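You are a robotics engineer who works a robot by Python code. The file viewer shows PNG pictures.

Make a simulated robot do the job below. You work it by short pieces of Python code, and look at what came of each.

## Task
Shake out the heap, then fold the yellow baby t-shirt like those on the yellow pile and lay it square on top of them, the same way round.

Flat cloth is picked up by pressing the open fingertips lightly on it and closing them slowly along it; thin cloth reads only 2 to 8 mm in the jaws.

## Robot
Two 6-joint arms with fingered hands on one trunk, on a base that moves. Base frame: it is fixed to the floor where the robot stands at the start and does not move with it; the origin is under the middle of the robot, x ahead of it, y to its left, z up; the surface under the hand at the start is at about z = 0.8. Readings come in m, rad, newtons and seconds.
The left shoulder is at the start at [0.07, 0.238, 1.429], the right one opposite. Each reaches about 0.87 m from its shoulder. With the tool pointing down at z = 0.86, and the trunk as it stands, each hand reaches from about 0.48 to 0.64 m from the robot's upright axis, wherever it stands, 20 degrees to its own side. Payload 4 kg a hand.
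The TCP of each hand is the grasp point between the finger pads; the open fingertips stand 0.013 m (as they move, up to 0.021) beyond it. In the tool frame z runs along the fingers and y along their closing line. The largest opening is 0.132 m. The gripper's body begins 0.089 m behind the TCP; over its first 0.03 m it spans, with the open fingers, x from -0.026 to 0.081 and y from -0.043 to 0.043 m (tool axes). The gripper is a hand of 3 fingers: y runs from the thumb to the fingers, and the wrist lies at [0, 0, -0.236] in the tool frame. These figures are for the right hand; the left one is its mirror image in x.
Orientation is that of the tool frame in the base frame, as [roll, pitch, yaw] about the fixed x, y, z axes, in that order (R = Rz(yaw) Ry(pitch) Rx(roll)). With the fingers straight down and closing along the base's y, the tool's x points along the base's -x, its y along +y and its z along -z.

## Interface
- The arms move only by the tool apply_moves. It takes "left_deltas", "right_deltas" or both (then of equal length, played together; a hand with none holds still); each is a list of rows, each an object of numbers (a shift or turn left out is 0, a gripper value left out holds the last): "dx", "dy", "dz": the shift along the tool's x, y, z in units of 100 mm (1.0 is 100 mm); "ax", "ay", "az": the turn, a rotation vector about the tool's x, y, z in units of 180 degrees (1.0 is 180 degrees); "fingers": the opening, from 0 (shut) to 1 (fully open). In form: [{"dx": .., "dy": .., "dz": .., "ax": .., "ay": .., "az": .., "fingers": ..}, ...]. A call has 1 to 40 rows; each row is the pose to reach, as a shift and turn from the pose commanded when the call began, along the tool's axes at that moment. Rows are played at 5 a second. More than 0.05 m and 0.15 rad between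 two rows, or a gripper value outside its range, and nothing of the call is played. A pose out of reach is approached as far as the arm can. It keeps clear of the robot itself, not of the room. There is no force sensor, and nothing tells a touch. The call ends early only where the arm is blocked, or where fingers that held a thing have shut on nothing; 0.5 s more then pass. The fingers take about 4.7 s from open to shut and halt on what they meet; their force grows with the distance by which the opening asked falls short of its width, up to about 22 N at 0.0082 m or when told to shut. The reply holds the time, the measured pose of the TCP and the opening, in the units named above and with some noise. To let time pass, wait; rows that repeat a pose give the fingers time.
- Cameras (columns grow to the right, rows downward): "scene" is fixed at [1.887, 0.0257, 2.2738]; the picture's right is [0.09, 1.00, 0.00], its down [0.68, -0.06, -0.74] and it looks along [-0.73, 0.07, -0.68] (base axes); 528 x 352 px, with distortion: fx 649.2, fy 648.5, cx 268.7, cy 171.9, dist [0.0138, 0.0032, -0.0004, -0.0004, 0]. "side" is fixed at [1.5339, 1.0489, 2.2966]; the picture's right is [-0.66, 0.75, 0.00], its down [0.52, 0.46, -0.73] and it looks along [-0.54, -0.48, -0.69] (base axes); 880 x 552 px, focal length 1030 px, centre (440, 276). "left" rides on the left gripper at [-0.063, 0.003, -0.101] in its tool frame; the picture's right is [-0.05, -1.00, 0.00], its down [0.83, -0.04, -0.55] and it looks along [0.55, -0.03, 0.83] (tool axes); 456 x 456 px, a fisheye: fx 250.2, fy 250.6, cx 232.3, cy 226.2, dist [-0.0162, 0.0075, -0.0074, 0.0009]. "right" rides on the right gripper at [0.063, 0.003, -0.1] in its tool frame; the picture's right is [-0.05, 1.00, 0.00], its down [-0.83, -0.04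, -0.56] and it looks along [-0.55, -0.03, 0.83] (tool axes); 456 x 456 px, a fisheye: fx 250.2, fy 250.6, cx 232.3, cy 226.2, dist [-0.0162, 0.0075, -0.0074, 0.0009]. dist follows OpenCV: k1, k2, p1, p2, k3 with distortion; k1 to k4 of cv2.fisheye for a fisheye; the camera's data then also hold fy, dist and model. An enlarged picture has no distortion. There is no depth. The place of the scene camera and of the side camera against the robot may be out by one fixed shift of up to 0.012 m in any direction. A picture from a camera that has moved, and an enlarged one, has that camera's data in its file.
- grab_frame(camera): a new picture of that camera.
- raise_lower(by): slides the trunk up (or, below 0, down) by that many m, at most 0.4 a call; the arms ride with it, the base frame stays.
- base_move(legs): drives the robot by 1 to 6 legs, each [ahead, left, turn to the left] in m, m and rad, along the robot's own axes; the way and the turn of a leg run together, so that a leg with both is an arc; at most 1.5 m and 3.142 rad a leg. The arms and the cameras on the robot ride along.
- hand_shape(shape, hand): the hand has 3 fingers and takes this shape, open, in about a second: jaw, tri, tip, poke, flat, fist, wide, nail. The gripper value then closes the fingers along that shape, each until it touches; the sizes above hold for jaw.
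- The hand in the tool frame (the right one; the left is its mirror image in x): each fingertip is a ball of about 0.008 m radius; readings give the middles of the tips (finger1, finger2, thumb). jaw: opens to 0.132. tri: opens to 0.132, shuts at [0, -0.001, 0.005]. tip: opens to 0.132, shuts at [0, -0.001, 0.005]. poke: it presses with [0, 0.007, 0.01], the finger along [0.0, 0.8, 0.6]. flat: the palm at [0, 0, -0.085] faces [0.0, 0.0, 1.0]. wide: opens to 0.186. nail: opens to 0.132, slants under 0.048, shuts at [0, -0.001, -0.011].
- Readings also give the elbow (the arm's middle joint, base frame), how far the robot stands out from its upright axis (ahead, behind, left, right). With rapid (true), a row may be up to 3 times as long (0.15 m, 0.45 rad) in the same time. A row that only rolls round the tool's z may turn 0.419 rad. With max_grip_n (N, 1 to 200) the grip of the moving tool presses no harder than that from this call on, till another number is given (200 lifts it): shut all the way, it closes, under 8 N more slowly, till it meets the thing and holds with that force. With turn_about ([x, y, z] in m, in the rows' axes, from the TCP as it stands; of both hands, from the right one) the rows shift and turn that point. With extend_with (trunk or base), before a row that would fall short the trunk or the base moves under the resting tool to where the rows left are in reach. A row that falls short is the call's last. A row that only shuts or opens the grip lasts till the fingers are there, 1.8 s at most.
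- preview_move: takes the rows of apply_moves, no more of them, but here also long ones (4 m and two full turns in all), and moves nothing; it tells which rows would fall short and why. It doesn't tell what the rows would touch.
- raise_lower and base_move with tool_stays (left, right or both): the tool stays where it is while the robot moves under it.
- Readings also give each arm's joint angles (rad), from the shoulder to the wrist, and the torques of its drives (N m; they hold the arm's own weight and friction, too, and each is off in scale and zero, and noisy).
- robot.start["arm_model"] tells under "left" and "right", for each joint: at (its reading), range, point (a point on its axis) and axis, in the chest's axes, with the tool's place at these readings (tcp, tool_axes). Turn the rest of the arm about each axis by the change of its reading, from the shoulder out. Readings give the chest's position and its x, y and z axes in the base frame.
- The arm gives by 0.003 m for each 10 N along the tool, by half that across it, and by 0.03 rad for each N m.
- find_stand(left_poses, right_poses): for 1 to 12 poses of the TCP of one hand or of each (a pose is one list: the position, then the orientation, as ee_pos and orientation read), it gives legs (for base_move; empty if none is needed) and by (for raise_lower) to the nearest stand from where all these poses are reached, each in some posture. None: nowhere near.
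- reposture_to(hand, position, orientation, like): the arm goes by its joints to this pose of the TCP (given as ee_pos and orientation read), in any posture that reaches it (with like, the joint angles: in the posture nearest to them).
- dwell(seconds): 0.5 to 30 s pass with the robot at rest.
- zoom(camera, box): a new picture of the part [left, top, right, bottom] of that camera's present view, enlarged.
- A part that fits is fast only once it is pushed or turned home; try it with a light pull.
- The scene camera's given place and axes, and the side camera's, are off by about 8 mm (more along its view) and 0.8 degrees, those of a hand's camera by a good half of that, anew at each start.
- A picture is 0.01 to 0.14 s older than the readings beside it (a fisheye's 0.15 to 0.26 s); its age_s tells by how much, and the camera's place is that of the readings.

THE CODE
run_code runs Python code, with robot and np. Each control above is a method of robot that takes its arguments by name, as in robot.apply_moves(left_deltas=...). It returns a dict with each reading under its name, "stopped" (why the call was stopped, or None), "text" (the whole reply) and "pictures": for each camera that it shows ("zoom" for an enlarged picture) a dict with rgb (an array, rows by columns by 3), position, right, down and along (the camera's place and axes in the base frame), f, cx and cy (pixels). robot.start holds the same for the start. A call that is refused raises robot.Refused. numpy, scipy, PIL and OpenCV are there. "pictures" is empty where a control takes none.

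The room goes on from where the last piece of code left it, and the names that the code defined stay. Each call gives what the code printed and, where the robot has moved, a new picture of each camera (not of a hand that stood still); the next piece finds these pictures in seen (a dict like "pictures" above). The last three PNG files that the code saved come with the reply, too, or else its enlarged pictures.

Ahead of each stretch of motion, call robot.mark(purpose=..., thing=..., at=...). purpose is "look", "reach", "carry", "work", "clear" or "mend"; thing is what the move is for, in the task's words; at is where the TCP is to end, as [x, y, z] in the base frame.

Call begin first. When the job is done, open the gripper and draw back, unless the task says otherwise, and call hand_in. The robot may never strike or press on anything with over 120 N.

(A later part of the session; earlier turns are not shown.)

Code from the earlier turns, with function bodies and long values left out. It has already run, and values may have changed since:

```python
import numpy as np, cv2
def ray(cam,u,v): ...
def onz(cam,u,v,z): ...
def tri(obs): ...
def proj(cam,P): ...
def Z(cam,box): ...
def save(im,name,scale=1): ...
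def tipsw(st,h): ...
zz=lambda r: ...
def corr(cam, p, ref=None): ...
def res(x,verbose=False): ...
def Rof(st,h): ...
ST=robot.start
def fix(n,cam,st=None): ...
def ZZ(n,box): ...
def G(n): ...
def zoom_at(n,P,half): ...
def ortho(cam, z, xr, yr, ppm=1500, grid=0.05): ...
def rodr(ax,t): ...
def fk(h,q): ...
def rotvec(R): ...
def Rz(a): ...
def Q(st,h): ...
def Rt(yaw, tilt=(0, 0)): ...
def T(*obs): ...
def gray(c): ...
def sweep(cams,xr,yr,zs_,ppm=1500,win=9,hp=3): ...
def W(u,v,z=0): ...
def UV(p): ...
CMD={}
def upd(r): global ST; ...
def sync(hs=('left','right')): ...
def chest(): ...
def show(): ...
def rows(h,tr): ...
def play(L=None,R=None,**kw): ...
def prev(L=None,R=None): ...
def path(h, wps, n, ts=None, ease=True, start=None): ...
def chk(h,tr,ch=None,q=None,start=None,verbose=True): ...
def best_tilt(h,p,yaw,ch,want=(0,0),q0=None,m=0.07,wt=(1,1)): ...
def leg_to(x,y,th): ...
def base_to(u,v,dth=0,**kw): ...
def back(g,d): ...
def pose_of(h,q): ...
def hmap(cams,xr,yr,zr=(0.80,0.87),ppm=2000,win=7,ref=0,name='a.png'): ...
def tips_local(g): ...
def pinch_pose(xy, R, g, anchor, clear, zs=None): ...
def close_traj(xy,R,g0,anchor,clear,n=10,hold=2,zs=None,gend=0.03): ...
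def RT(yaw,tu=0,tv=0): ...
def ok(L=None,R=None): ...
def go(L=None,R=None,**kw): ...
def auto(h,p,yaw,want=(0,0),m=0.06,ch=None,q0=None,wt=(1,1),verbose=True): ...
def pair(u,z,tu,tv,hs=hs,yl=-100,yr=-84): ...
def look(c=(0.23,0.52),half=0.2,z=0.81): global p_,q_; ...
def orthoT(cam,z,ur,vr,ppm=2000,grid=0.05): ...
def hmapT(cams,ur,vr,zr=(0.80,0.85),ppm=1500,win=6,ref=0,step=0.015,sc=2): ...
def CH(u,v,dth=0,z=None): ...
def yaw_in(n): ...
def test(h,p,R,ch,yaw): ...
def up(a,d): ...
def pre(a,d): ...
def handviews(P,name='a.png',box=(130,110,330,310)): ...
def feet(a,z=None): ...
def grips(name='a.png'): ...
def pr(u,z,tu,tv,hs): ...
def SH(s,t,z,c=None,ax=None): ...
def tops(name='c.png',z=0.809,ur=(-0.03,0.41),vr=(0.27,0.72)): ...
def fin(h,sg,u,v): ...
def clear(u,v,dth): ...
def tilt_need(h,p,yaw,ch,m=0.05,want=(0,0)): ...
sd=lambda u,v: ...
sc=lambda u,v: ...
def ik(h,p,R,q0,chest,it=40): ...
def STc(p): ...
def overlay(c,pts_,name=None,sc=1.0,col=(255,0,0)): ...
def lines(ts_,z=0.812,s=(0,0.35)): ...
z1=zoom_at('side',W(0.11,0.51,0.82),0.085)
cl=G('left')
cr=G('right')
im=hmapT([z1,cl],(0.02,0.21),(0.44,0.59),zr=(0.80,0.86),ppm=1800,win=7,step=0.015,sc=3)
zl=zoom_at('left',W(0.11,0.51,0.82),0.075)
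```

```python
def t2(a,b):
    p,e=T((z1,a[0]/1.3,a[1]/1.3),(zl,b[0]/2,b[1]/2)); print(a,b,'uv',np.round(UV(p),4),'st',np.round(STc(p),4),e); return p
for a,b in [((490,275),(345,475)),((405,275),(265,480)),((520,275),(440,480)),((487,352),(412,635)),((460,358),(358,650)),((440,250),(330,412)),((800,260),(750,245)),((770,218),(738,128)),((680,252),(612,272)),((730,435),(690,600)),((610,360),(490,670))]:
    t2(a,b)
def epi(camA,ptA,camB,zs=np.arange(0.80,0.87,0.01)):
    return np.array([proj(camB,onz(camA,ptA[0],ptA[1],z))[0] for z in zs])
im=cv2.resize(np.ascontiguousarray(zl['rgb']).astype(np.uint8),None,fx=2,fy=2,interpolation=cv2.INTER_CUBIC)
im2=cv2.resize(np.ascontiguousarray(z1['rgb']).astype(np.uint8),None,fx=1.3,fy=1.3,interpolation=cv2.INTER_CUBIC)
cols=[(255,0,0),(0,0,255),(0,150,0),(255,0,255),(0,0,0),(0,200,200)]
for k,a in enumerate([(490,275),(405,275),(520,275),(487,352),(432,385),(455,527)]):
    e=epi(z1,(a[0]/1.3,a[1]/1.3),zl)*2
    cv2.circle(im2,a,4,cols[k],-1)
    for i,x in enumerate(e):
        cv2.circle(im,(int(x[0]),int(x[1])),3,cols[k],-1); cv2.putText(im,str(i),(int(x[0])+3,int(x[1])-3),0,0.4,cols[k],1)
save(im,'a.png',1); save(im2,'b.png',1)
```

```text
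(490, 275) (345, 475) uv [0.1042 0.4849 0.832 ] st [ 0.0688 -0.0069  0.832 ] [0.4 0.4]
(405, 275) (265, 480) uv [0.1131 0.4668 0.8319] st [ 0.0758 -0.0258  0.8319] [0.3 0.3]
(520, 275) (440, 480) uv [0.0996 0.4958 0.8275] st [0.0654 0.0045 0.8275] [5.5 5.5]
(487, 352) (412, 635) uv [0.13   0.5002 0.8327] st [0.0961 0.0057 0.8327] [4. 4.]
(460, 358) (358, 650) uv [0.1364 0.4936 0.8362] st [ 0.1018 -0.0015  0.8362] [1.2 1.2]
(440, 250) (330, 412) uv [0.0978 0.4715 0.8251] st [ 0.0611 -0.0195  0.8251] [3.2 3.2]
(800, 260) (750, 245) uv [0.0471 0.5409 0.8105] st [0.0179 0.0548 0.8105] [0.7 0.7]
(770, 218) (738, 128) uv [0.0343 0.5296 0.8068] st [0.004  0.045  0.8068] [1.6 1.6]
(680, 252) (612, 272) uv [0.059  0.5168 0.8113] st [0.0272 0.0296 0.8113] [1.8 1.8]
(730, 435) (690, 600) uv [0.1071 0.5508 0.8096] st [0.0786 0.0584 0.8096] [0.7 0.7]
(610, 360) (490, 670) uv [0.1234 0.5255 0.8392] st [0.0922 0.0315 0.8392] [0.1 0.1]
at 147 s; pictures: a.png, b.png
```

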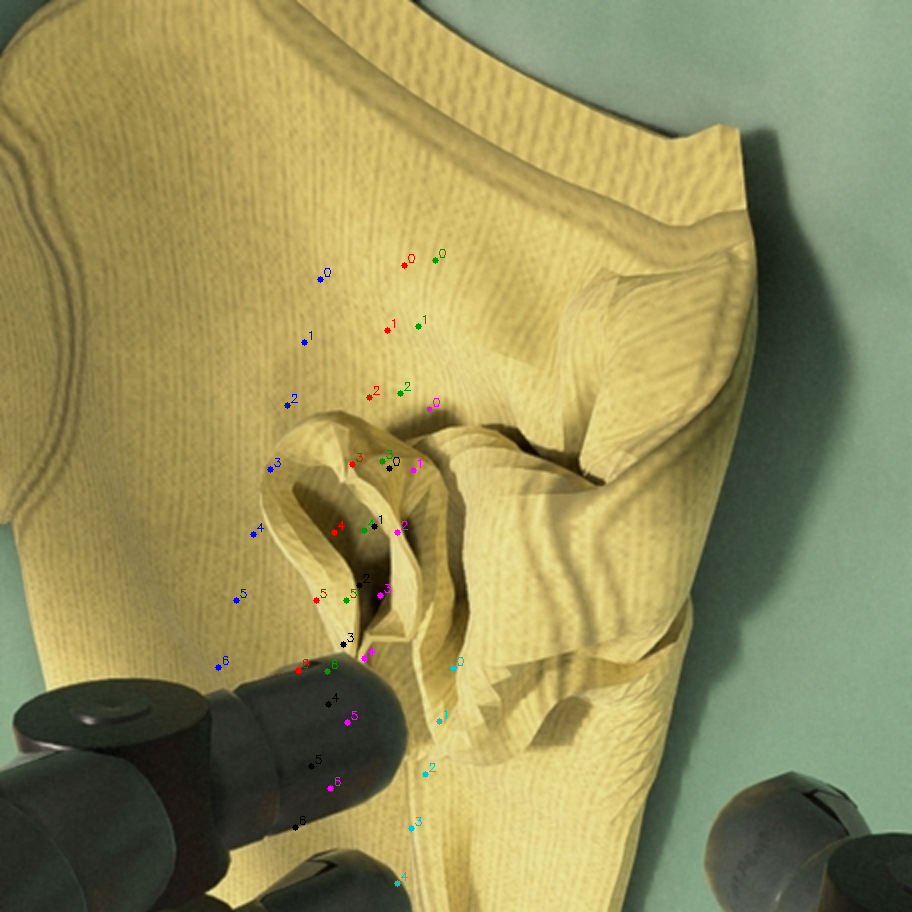

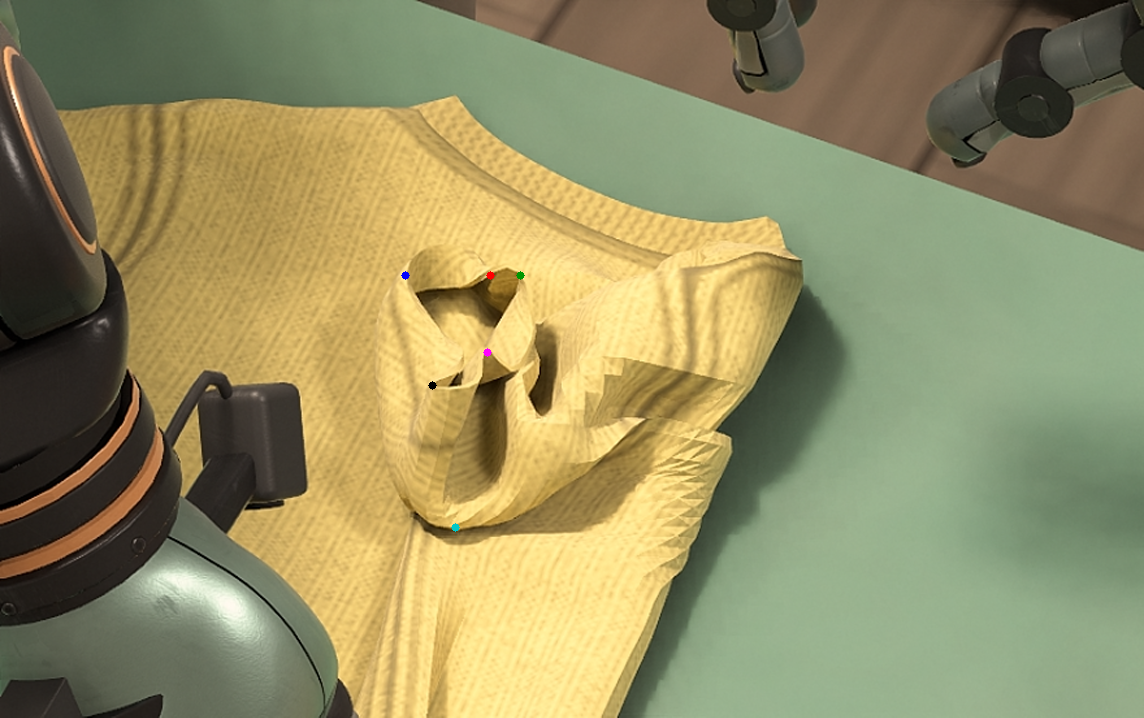

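```python
pg=SH(0.078,-0.012,0.826); pe=SH(0.075,-0.045,0.826)
for (u,v,h) in [(-0.221,0.227,45),(-0.221,0.227,55),(-0.28,0.3,35),(-0.28,0.3,45),(-0.33,0.33,30),(-0.33,0.33,38),(-0.3,0.4,25),(-0.3,0.45,20),(-0.3,0.45,25)]:
    print((u,v,h),'clear',np.round(clear(u,v,h),3))
    ch=CH(u,v,h)
    auto('right',pg,6,want=(0,5),ch=ch); 
    print('    end',test('right',pe,RT(6,0,45),ch,6), test('right',SH(0.075,0.06,0.92),RT(6,0,15),ch,6))
```

```text
(-0.221, 0.227, 45) clear 0.077
right [0.114 0.481 0.826] yaw 6 tilt uv [-26.  26.] [ 0.01 -0.12  1.62  0.52 -1.64 -0.85] 0.0 0.06
    end (array([-0.43, -0.17,  1.95,  0.51, -1.04, -1.16]), np.float64(0.0), np.float64(0.01)) (array([ 0.02, -0.77,  1.79, -0.58, -1.6 , -1.02]), np.float64(0.0001), np.float64(-0.59))
(-0.221, 0.227, 55) clear 0.077
right [0.114 0.481 0.826] yaw 6 tilt uv [-14.  12.] [-0.07 -0.12  1.82  0.21 -1.72 -0.69] 0.0 0.06
    end (array([-0.55,  0.03,  2.03,  0.57, -0.87, -0.93]), np.float64(0.0), np.float64(0.21)) (array([ 0.01, -0.57,  1.95, -0.41, -1.71, -0.88]), np.float64(0.0001), np.float64(-0.39))
(-0.28, 0.3, 35) clear 0.161
right [0.114 0.481 0.826] yaw 6 tilt uv [-18.  26.] [ 0.04 -0.12  1.64  0.42 -1.67 -1.02] 0.0 0.06
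    end (array([-0.31,  0.01,  1.87,  0.7 , -1.14, -1.22]), np.float64(0.0001), np.float64(0.19)) (array([ 0.06, -0.68,  1.8 , -0.47, -1.69, -1.17]), np.float64(0.0), np.float64(-0.5))
(-0.28, 0.3, 45) clear 0.17
right [0.114 0.481 0.826] yaw 6 tilt uv [-8. 12.] [-0.05 -0.12  1.82  0.12 -1.73 -0.88] 0.0 0.06
    end (array([-0.47,  0.24,  1.96,  0.81, -0.93, -1.03]), np.float64(0.0), np.float64(0.42)) (array([ 0.03, -0.47,  1.96, -0.29, -1.79, -1.01]), np.float64(0.0), np.float64(-0.29))
(-0.33, 0.33, 30) clear 0.129
right [0.114 0.481 0.826] yaw 6 tilt uv [-14.  22.] [ 0.15 -0.12  1.53  0.34 -1.68 -1.1 ] 0.0 0.06
    end (array([-0.16,  0.09,  1.74,  0.79, -1.21, -1.27]), np.float64(0.0), np.float64(0.27)) (array([ 0.19, -0.55,  1.7 , -0.33, -1.75, -1.17]), np.float64(0.0), np.float64(-0.38))
(-0.33, 0.33, 38) clear 0.125
right [0.114 0.481 0.826] yaw 6 tilt uv [-5. 11.] [ 0.06 -0.12  1.7   0.08 -1.72 -0.99] 0.0001 0.06
    end (array([-0.29,  0.28,  1.82,  0.92, -1.04, -1.14]), np.float64(0.0001), np.float64(0.46)) (array([ 0.15, -0.38,  1.84, -0.18, -1.82, -1.05]), np.float64(0.0), np.float64(-0.21))
(-0.3, 0.4, 25) clear 0.153
right [0.114 0.481 0.826] yaw 6 tilt uv [-11.  23.] [-0.   -0.12  1.72  0.32 -1.73 -1.19] 0.0001 0.06
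    end (array([-0.27,  0.17,  1.83,  0.89, -1.23, -1.34]), np.float64(0.0001), np.float64(0.35)) (array([-0.  , -0.66,  1.91, -0.43, -1.77, -1.39]), np.float64(0.0001), np.float64(-0.48))
(-0.3, 0.45, 20) clear 0.124
right [0.114 0.481 0.826] yaw 6 tilt uv [-9. 21.] [-0.03 -0.12  1.77  0.28 -1.74 -1.28] 0.0001 0.06
    end (array([-0.26,  0.23,  1.8 ,  0.97, -1.27, -1.4 ]), np.float64(0.0001), np.float64(0.41)) (array([-0.04, -0.65,  1.96, -0.42, -1.81, -1.5 ]), np.float64(0.0001), np.float64(-0.47))
(-0.3, 0.45, 25) clear 0.132
right [0.114 0.481 0.826] yaw 6 tilt uv [-6. 14.] [-0.09 -0.12  1.86  0.14 -1.75 -1.22] 0.0001 0.06
    end (array([-0.35,  0.35,  1.85,  1.06, -1.14, -1.34]), np.float64(0.0), np.float64(0.53)) (array([-0.05, -0.54,  2.03, -0.31, -1.86, -1.4 ]), np.float64(0.0001), np.float64(-0.36))
at 147 s; pictures: none, as the robot has not moved
```

```python
pt=SH(0.07,0.07,0.915)
for (u,v,h) in [(-0.3,0.47,32),(-0.33,0.5,30),(-0.35,0.45,35),(-0.35,0.55,22),(-0.3,0.4,42),(-0.35,0.4,40),(-0.38,0.5,28)]:
    ch=CH(u,v,h)
    print((u,v,h),'clear',np.round(clear(u,v,h),3),tilt_need('right',pg,6,ch,want=(0,8)),tilt_need('right',pt,6,ch,want=(0,8)),test('right',pe,RT(6,0,45),ch,6))
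```

```text
(-0.3, 0.47, 32) clear 0.127 (array([0., 8.]), np.float64(0.18), np.float64(0.0)) (array([-7., 20.]), np.float64(0.05), np.float64(0.0)) (array([-0.55,  0.61,  1.9 ,  1.28, -0.86, -1.29]), np.float64(0.0002), np.float64(0.61))
(-0.33, 0.5, 30) clear 0.13 (array([0., 8.]), np.float64(0.3), np.float64(0.0)) (array([-1., 15.]), np.float64(0.05), np.float64(0.0)) (array([-0.47,  0.68,  1.81,  1.4 , -0.9 , -1.38]), np.float64(0.0001), np.float64(0.68))
(-0.35, 0.45, 35) clear 0.107 (array([0., 8.]), np.float64(0.3), np.float64(0.0001)) (array([-2., 13.]), np.float64(0.05), np.float64(0.0)) (array([-0.44,  0.64,  1.8 ,  1.33, -0.87, -1.28]), np.float64(0.0), np.float64(0.71))
(-0.35, 0.55, 22) clear 0.12 (array([0., 8.]), np.float64(0.28), np.float64(0.0001)) (array([-0., 15.]), np.float64(0.05), np.float64(0.0)) (array([-0.27,  0.61,  1.66,  1.39, -1.12, -1.5 ]), np.float64(0.0), np.float64(0.79))
(-0.3, 0.4, 42) clear 0.155 (array([0., 8.]), np.float64(0.19), np.float64(0.0)) (array([-7., 16.]), np.float64(0.05), np.float64(0.0)) (array([-0.62,  0.59,  1.96,  1.16, -0.72, -1.1 ]), np.float64(0.0), np.float64(0.53))
(-0.35, 0.4, 40) clear 0.105 (array([0., 8.]), np.float64(0.27), np.float64(0.0001)) (array([-3., 12.]), np.float64(0.05), np.float64(0.0)) (array([-0.45,  0.6 ,  1.83,  1.24, -0.83, -1.17]), np.float64(0.0), np.float64(0.68))
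(-0.38, 0.5, 28) clear 0.082 (array([0., 8.]), np.float64(0.3), np.float64(0.0)) (array([ 0., 11.]), np.float64(0.05), np.float64(0.0002)) (array([-0.26,  0.61,  1.64,  1.37, -1.06, -1.43]), np.float64(0.0), np.float64(0.79))
at 147 s; pictures: none, as the robot has not moved
```

```python
p0,R0=CMD['right']
pa=p0-0.011*R0[:,1]+np.array([0,0,0.004])
rel=[(p0+(pa-p0)*k,R0,0.17*k) for k in (0.25,0.5,0.75,1.0)]
tdir=SH(0,1,0)-SH(0,0,0); sdir=SH(1,0,0)-SH(0,0,0)
pb=pa-0.035*tdir+np.array([0,0,0.008])
pc=W(0.25,0.46,0.905)
Rc=auto('right',pc,6,want=(0,26),m=0.08)
tr=rel+path('right',[(pb,R0,0.2),(pb-0.03*tdir-0.02*sdir+np.array([0,0,0.035]),R0,0.3),(pc,Rc,0.36)],12,ts=[0.35,0.62,1],start=rel[-1])
print(ok(R=tr))
robot.mark(purpose='clear',thing='left hem corner of the yellow t-shirt',at=pc.tolist())
go(R=tr)
look((0.2,0.5),0.22,0.81); tops()
```

```text
right [0.25  0.46  0.905] yaw 6 tilt uv [-17.  45.] [ 0.26 -0.1   1.48  0.72 -1.57 -1.08] 0.0 0.08
right n 16 step 0.022 rot 0.112 dq 0.15 margin -0.02 (10, 1) err 0.0001 bad [9, 10] q [ 0.26 -0.09  1.47  0.73 -1.56 -1.09]
True
right n 16 step 0.022 rot 0.112 dq 0.15 margin -0.02 (10, 1) err 0.0001 bad [9, 10] q [ 0.26 -0.09  1.47  0.73 -1.56 -1.09]
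left [0.3883 0.2186 0.9255] uv [0.0861 0.5749 0.9255] err mm [-0.1  0.5  0.4] rot 0.0 w 0.0312 q [ 0.13  0.07  1.9   0.58 -1.97 -1.58]
right [0.5787 0.15   0.9059] uv [0.2516 0.4585 0.9059] err mm [ 2.  -1.1  0.9] rot 0.5 w 0.0452 q [ 0.26 -0.09  1.48  0.74 -1.57 -1.08]
t 151.0 base [0.1839, -0.1977, 0.777] [-0.221   0.2273] chest z 1.3403
at 151 s; pictures: scene, right, side, a.png, b.png, c.png
```

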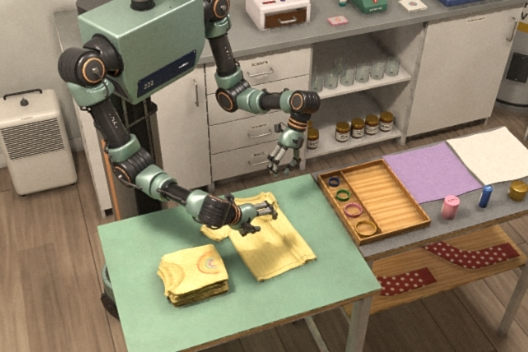

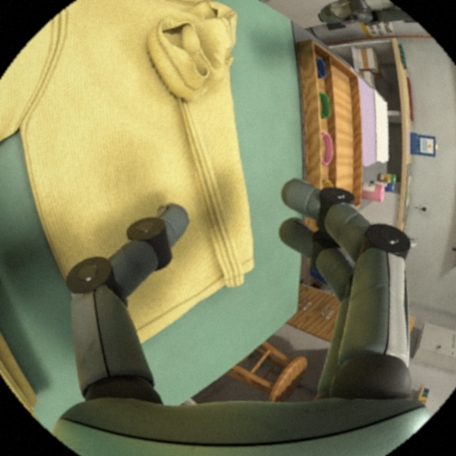

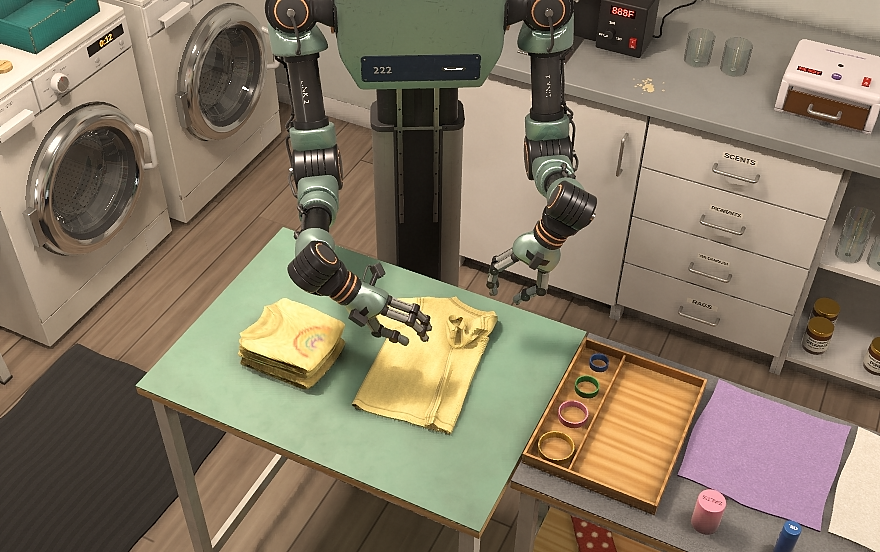

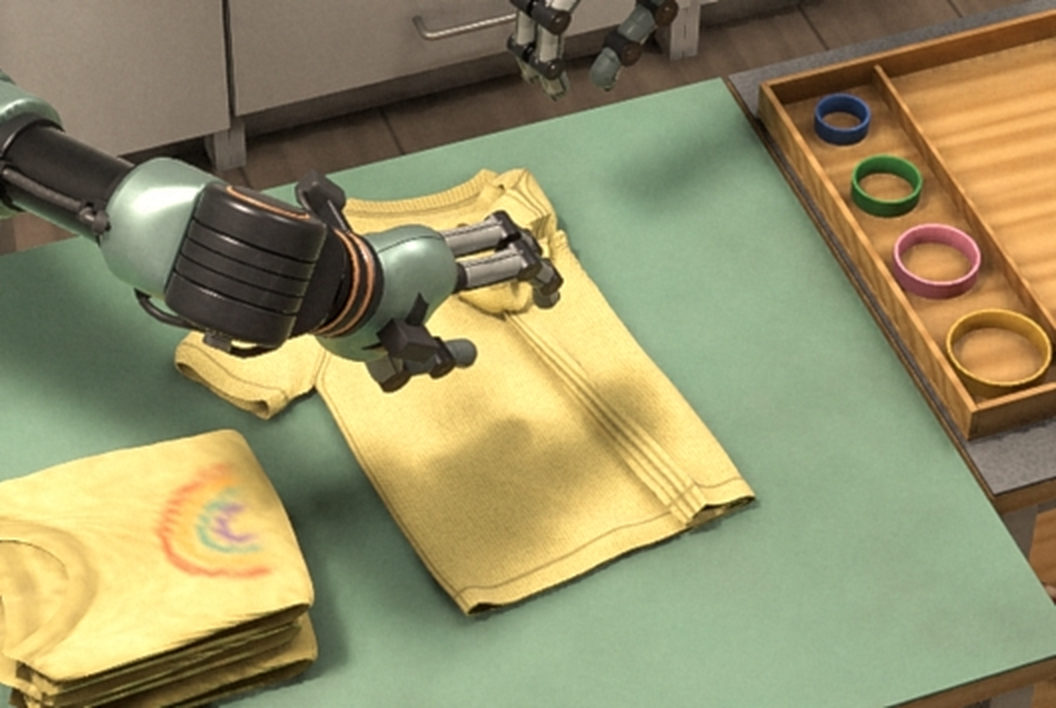

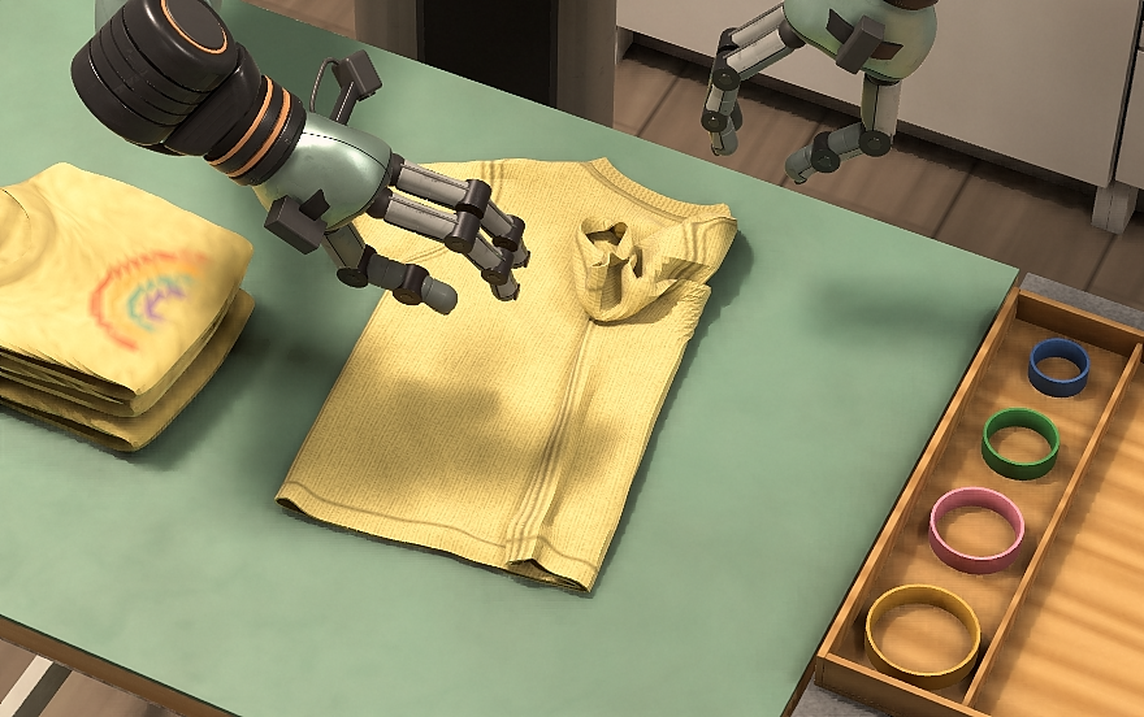

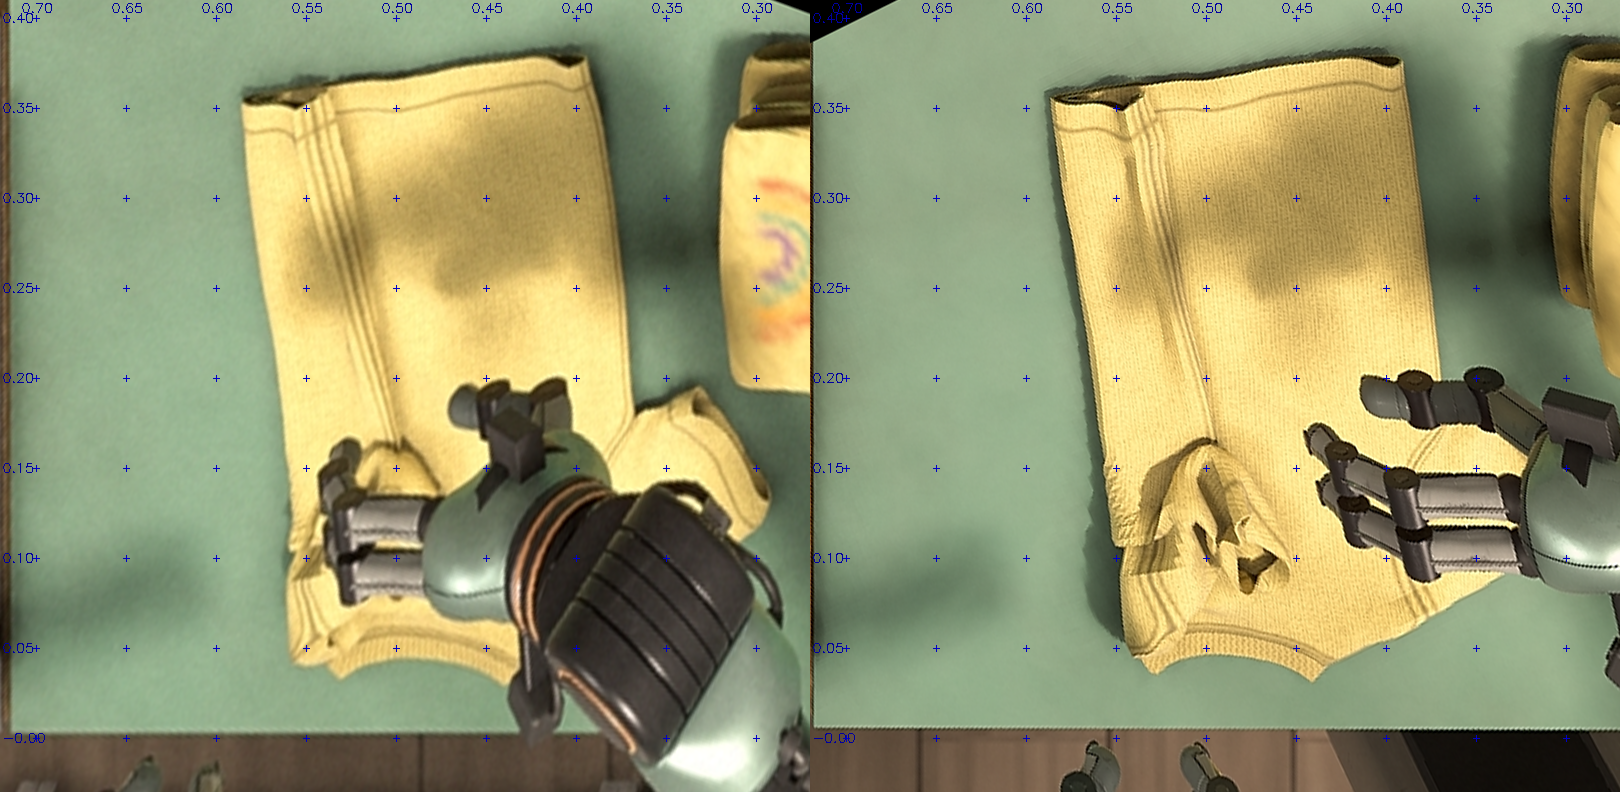

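```python
robot.mark(purpose='mend',thing='crumpled left sleeve of the yellow t-shirt',at=pg.tolist())
r=base_to(-0.34,0.45,33,tool_stays='right'); print(r['text'][:300]); show()
z2=zoom_at('scene',W(0.11,0.51,0.82),0.085); save(z2['rgb'],'a.png',2)
z3=zoom_at('right',W(0.11,0.51,0.82),0.075); save(z3['rgb'],'b.png',2)
```

```text
t: 156.5
left_ee_pos: [0.1842, 0.4161, 0.9257]
left_orientation: [2.7, -0.099, 0.618]
left_width: 0.0312
left_shape: jaw
left_fingertips: [[-0.0115, 0.0241, 0.0051], [0.0118, 0.0244, 0.0057], [0.0005, -0.0251, 0.0044]]
left_joint angles: [0.127, 0.072, 0.0, 1.899, 0.576, -1.972, -1.583]
left_joint t
left [0.1842 0.4161 0.9257] uv [-0.0587  0.8192  0.9257] err mm [0. 0. 0.] rot 0.0 w 0.0312 q [ 0.13  0.07  1.9   0.58 -1.97 -1.58]
right [0.5756 0.1523 0.9051] uv [0.2492 0.4615 0.9051] err mm [0. 0. 0.] rot 0.0 w 0.0452 q [ 0.21  0.62  1.31  1.44 -1.52 -1.28]
t 156.5 base [0.0047, -0.0093, 0.843] [-0.3441  0.4563] chest z 1.3403
at 157 s; pictures: scene, right, left, side, a.png, b.png
```

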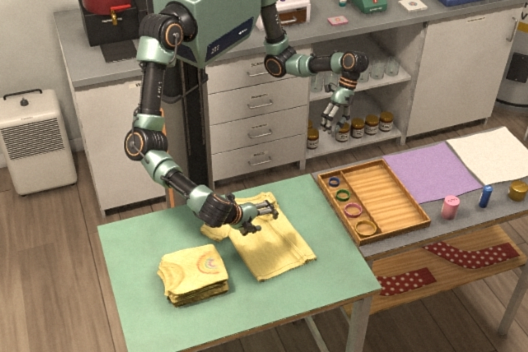

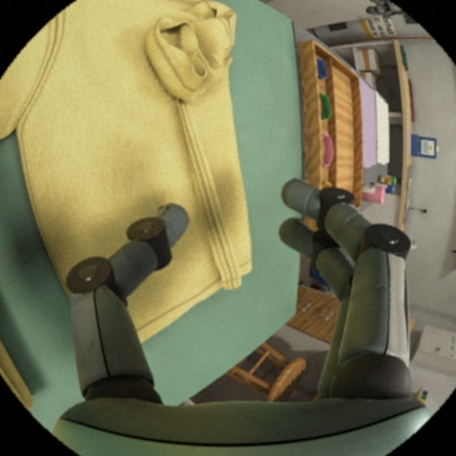

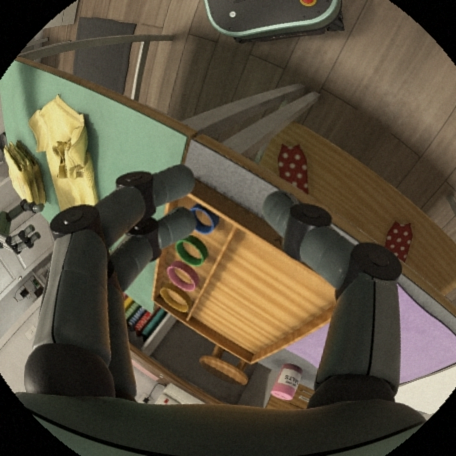

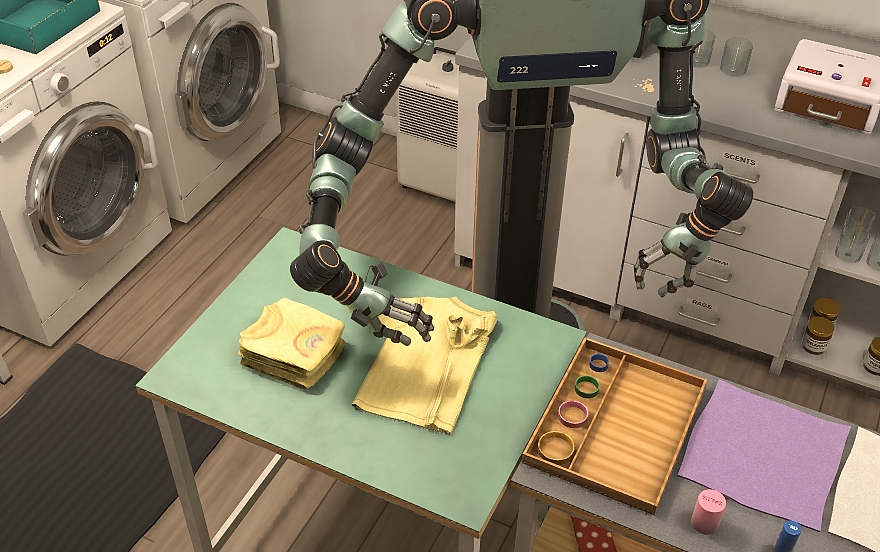

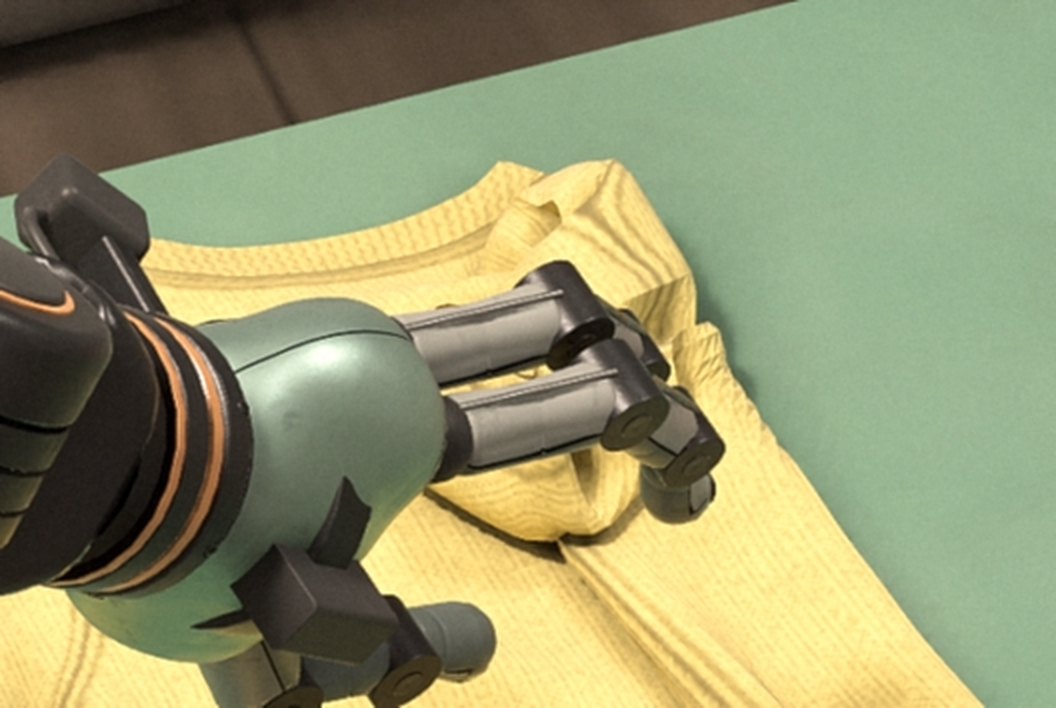

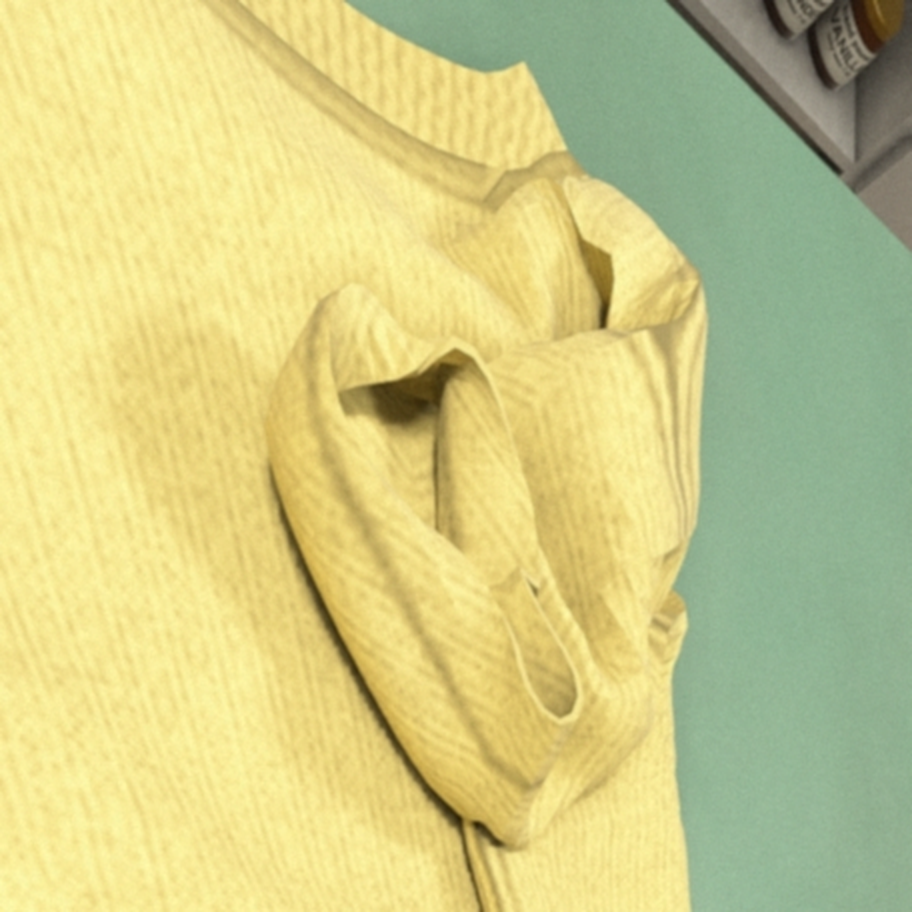

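```python
def t3(a,b):
    p,e=T((z1,a[0]/1.3,a[1]/1.3),(z3,b[0]/2,b[1]/2)); print(a,b,'uv',np.round(UV(p),4),'st',np.round(STc(p),4),e); return p
for a,b in [((415,252),(345,288)),((405,275),(335,350)),((418,292),(340,390)),((490,272),(455,350)),((520,275),(480,360)),((432,387),(565,718)),((478,385),(578,690)),((462,357),(495,585)),((487,352),(525,568)),((455,527),(520,845)),((415,515),(465,820)),((770,218),(525,63)),((610,360),(665,557))]:
    t3(a,b)
```

```text
(415, 252) (345, 288) uv [0.1087 0.4679 0.837 ] st [ 0.0716 -0.0242  0.837 ] [0.9 0.9]
(405, 275) (335, 350) uv [0.1136 0.4675 0.8329] st [ 0.0764 -0.0251  0.8329] [0.5 0.5]
(418, 292) (340, 390) uv [0.1142 0.4707 0.828 ] st [ 0.0773 -0.022   0.828 ] [0.5 0.5]
(490, 272) (455, 350) uv [0.1076 0.4867 0.8366] st [ 0.0724 -0.0054  0.8366] [0.1 0.1]
(520, 275) (480, 360) uv [0.1051 0.493  0.835 ] st [0.0706 0.0011 0.835 ] [0.9 0.9]
(432, 387) (565, 718) uv [0.1582 0.495  0.8475] st [ 0.1236 -0.0024  0.8475] [1. 1.]
(478, 385) (578, 690) uv [0.1506 0.5026 0.8433] st [0.1169 0.006  0.8433] [2. 2.]
(462, 357) (495, 585) uv [0.1356 0.4921 0.8348] st [ 0.1008 -0.003   0.8348] [1.1 1.1]
(487, 352) (525, 568) uv [0.1326 0.4974 0.8366] st [0.0984 0.0026 0.8366] [0.8 0.8]
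(455, 527) (520, 845) uv [0.1707 0.5064 0.8162] st [0.1373 0.0076 0.8162] [2.1 2.1]
(415, 515) (465, 820) uv [0.1674 0.4952 0.8127] st [ 0.1328 -0.0032  0.8127] [1.1 1.1]
(770, 218) (525, 63) uv [0.0371 0.529  0.8086] st [0.0067 0.044  0.8086] [1. 1.]
(610, 360) (665, 557) uv [0.1257 0.5264 0.8417] st [0.0946 0.0322 0.8417] [0.1 0.1]
at 157 s; pictures: none, as the robot has not moved
```

```python
Rg=RT(23,0,5)
cg=SH(0.089,-0.0125,0)[:2]
g0=0.33
a_=pinch_pose(cg,Rg,g0,'c',0.0,zs=0.809)
print(np.round([STc(a_[0]+Rg@x) for x in tips_local(g0)],4))
tr=path('right',[(a_[0]+np.array([0,0,0.045]),Rg,g0),a_],16,ts=[0.72,1])
robot.mark(purpose='mend',thing='cuff of the left sleeve of the yellow t-shirt',at=a_[0].tolist())
go(R=tr)
cr=G('right'); save(cr['rgb'][100:356,100:356],'a.png',3.5)
z_=zoom_at('side',W(0.11,0.51,0.82),0.085); save(z_['rgb'],'b.png',1.3)
z_=zoom_at('scene',W(0.11,0.51,0.82),0.085); save(z_['rgb'],'c.png',2)
```

```text
[[ 0.0687  0.0129  0.8207]
 [ 0.0916  0.0199  0.8215]
 [ 0.0979 -0.0414  0.817 ]]
right n 16 step 0.017 rot 0.090 dq 0.18 margin 0.13 (10, 4) err 0.0002 bad [] q [-0.06  0.03  1.85  0.11 -1.74 -1.37]
left [0.1839 0.4166 0.9256] uv [-0.0588  0.8198  0.9256] err mm [-0.3  0.5 -0.1] rot 0.2 w 0.0312 q [ 0.13  0.07  1.9   0.57 -1.97 -1.58]
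right [0.45   0.1388 0.8242] uv [0.1245 0.4816 0.8242] err mm [-0.2  0.1  0.5] rot 0.2 w 0.0432 q [-0.07  0.04  1.86  0.12 -1.74 -1.37]
t 160.2 base [0.0048, -0.0094, 0.843] [-0.344   0.4562] chest z 1.3403
at 160 s; pictures: scene, right, side, a.png, b.png, c.png
```

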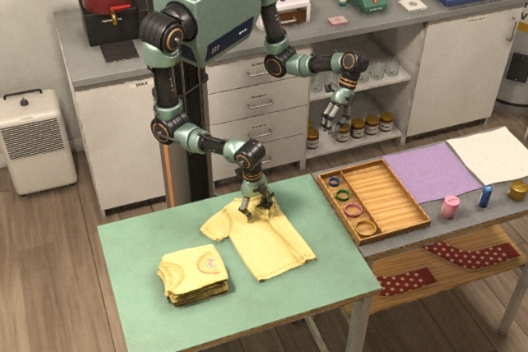

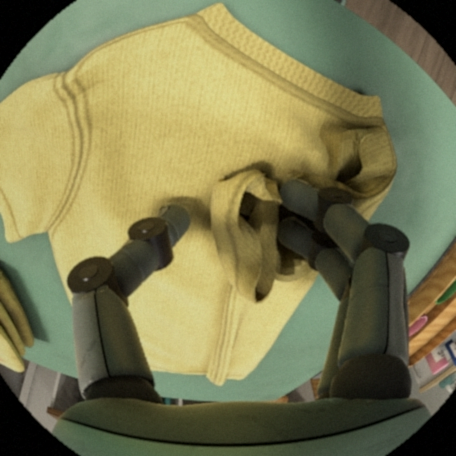

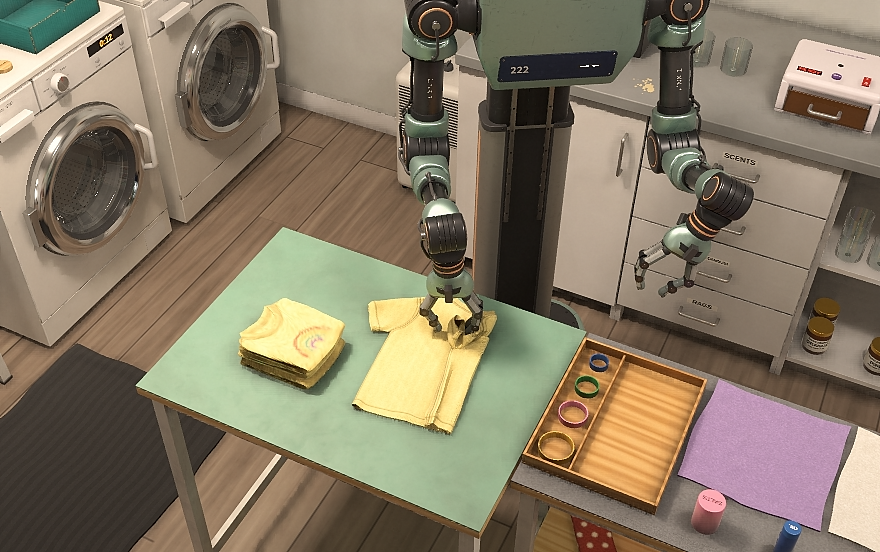

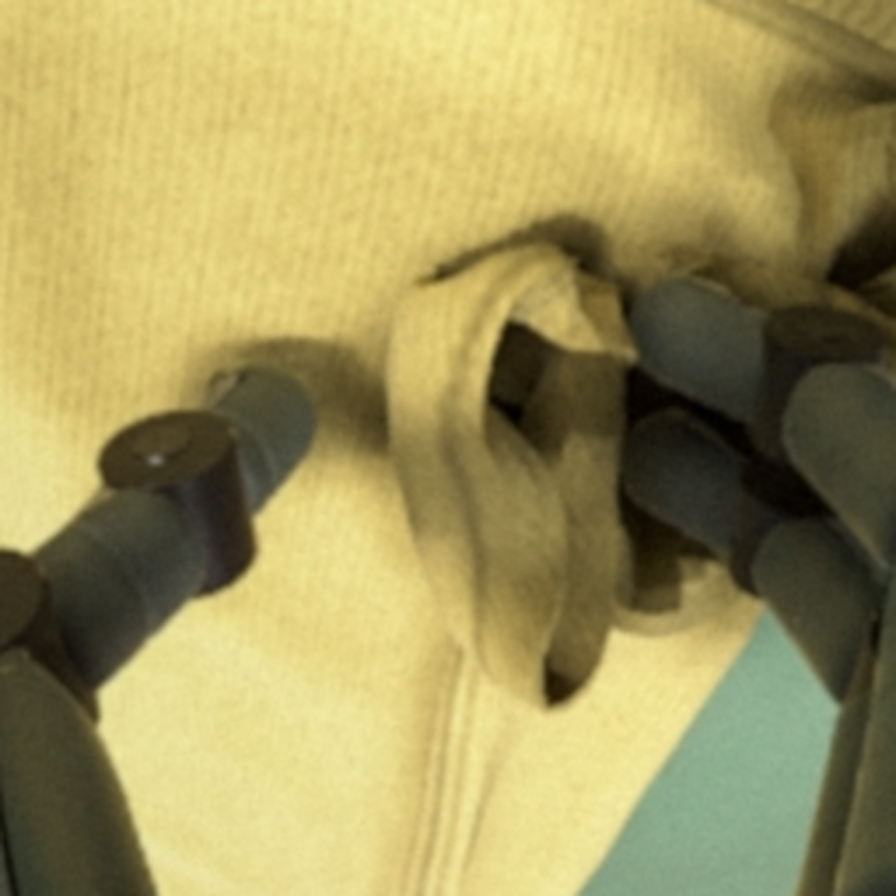

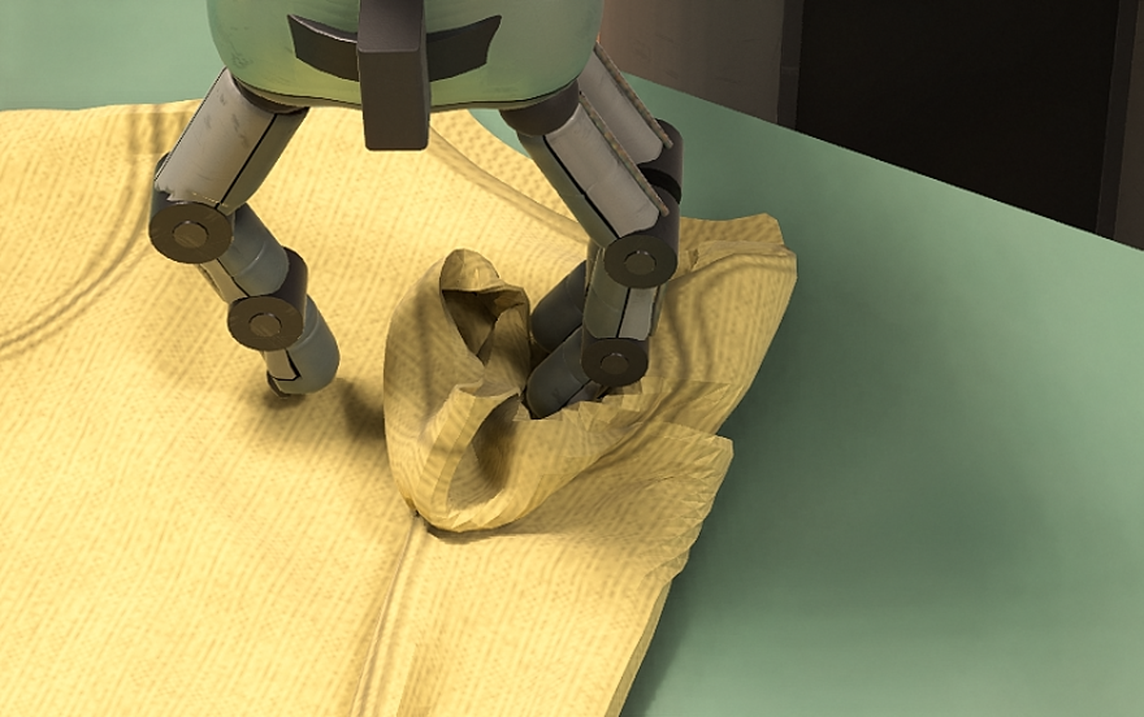

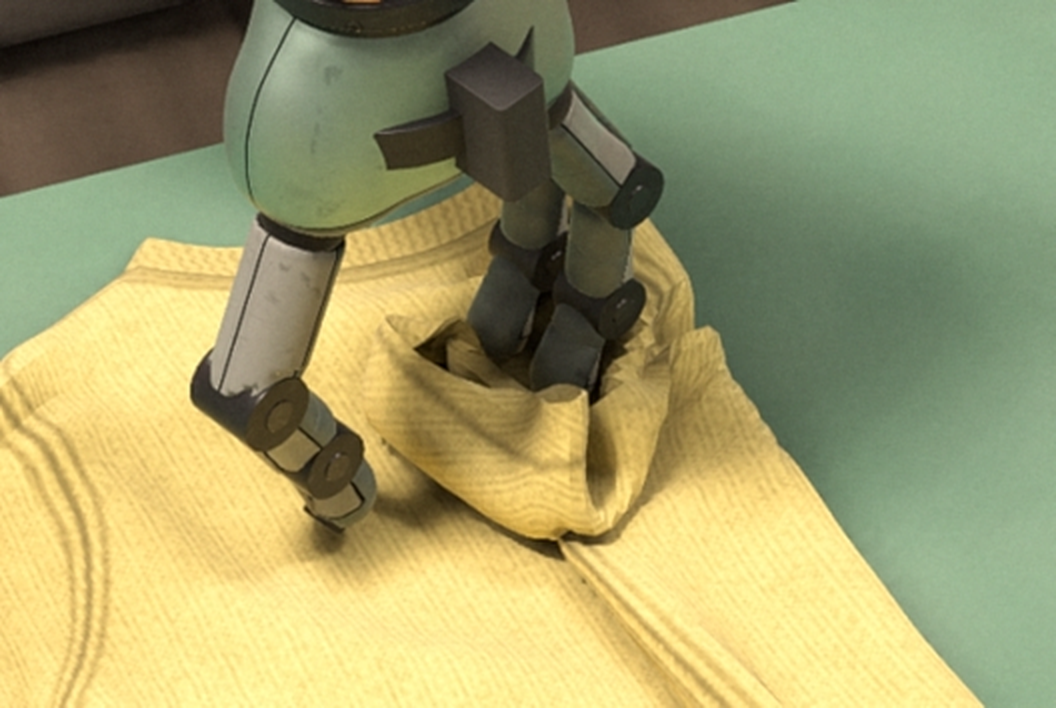

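```python
zs_=zoom_at('side',W(0.12,0.49,0.825),0.045); zc_=zoom_at('scene',W(0.12,0.49,0.825),0.05); zr_=zoom_at('right',W(0.125,0.49,0.825),0.035)
save(zs_['rgb'],'a.png',1.3); save(zr_['rgb'],'b.png',2); save(zc_['rgb'],'c.png',2)
print(np.round([STc(x) for x in tipsw(ST,'right')],4))
```

```text
[[ 0.0683  0.0131  0.8212]
 [ 0.0912  0.0205  0.8209]
 [ 0.0984 -0.0418  0.8168]]
at 160 s; pictures: a.png, b.png, c.png
```

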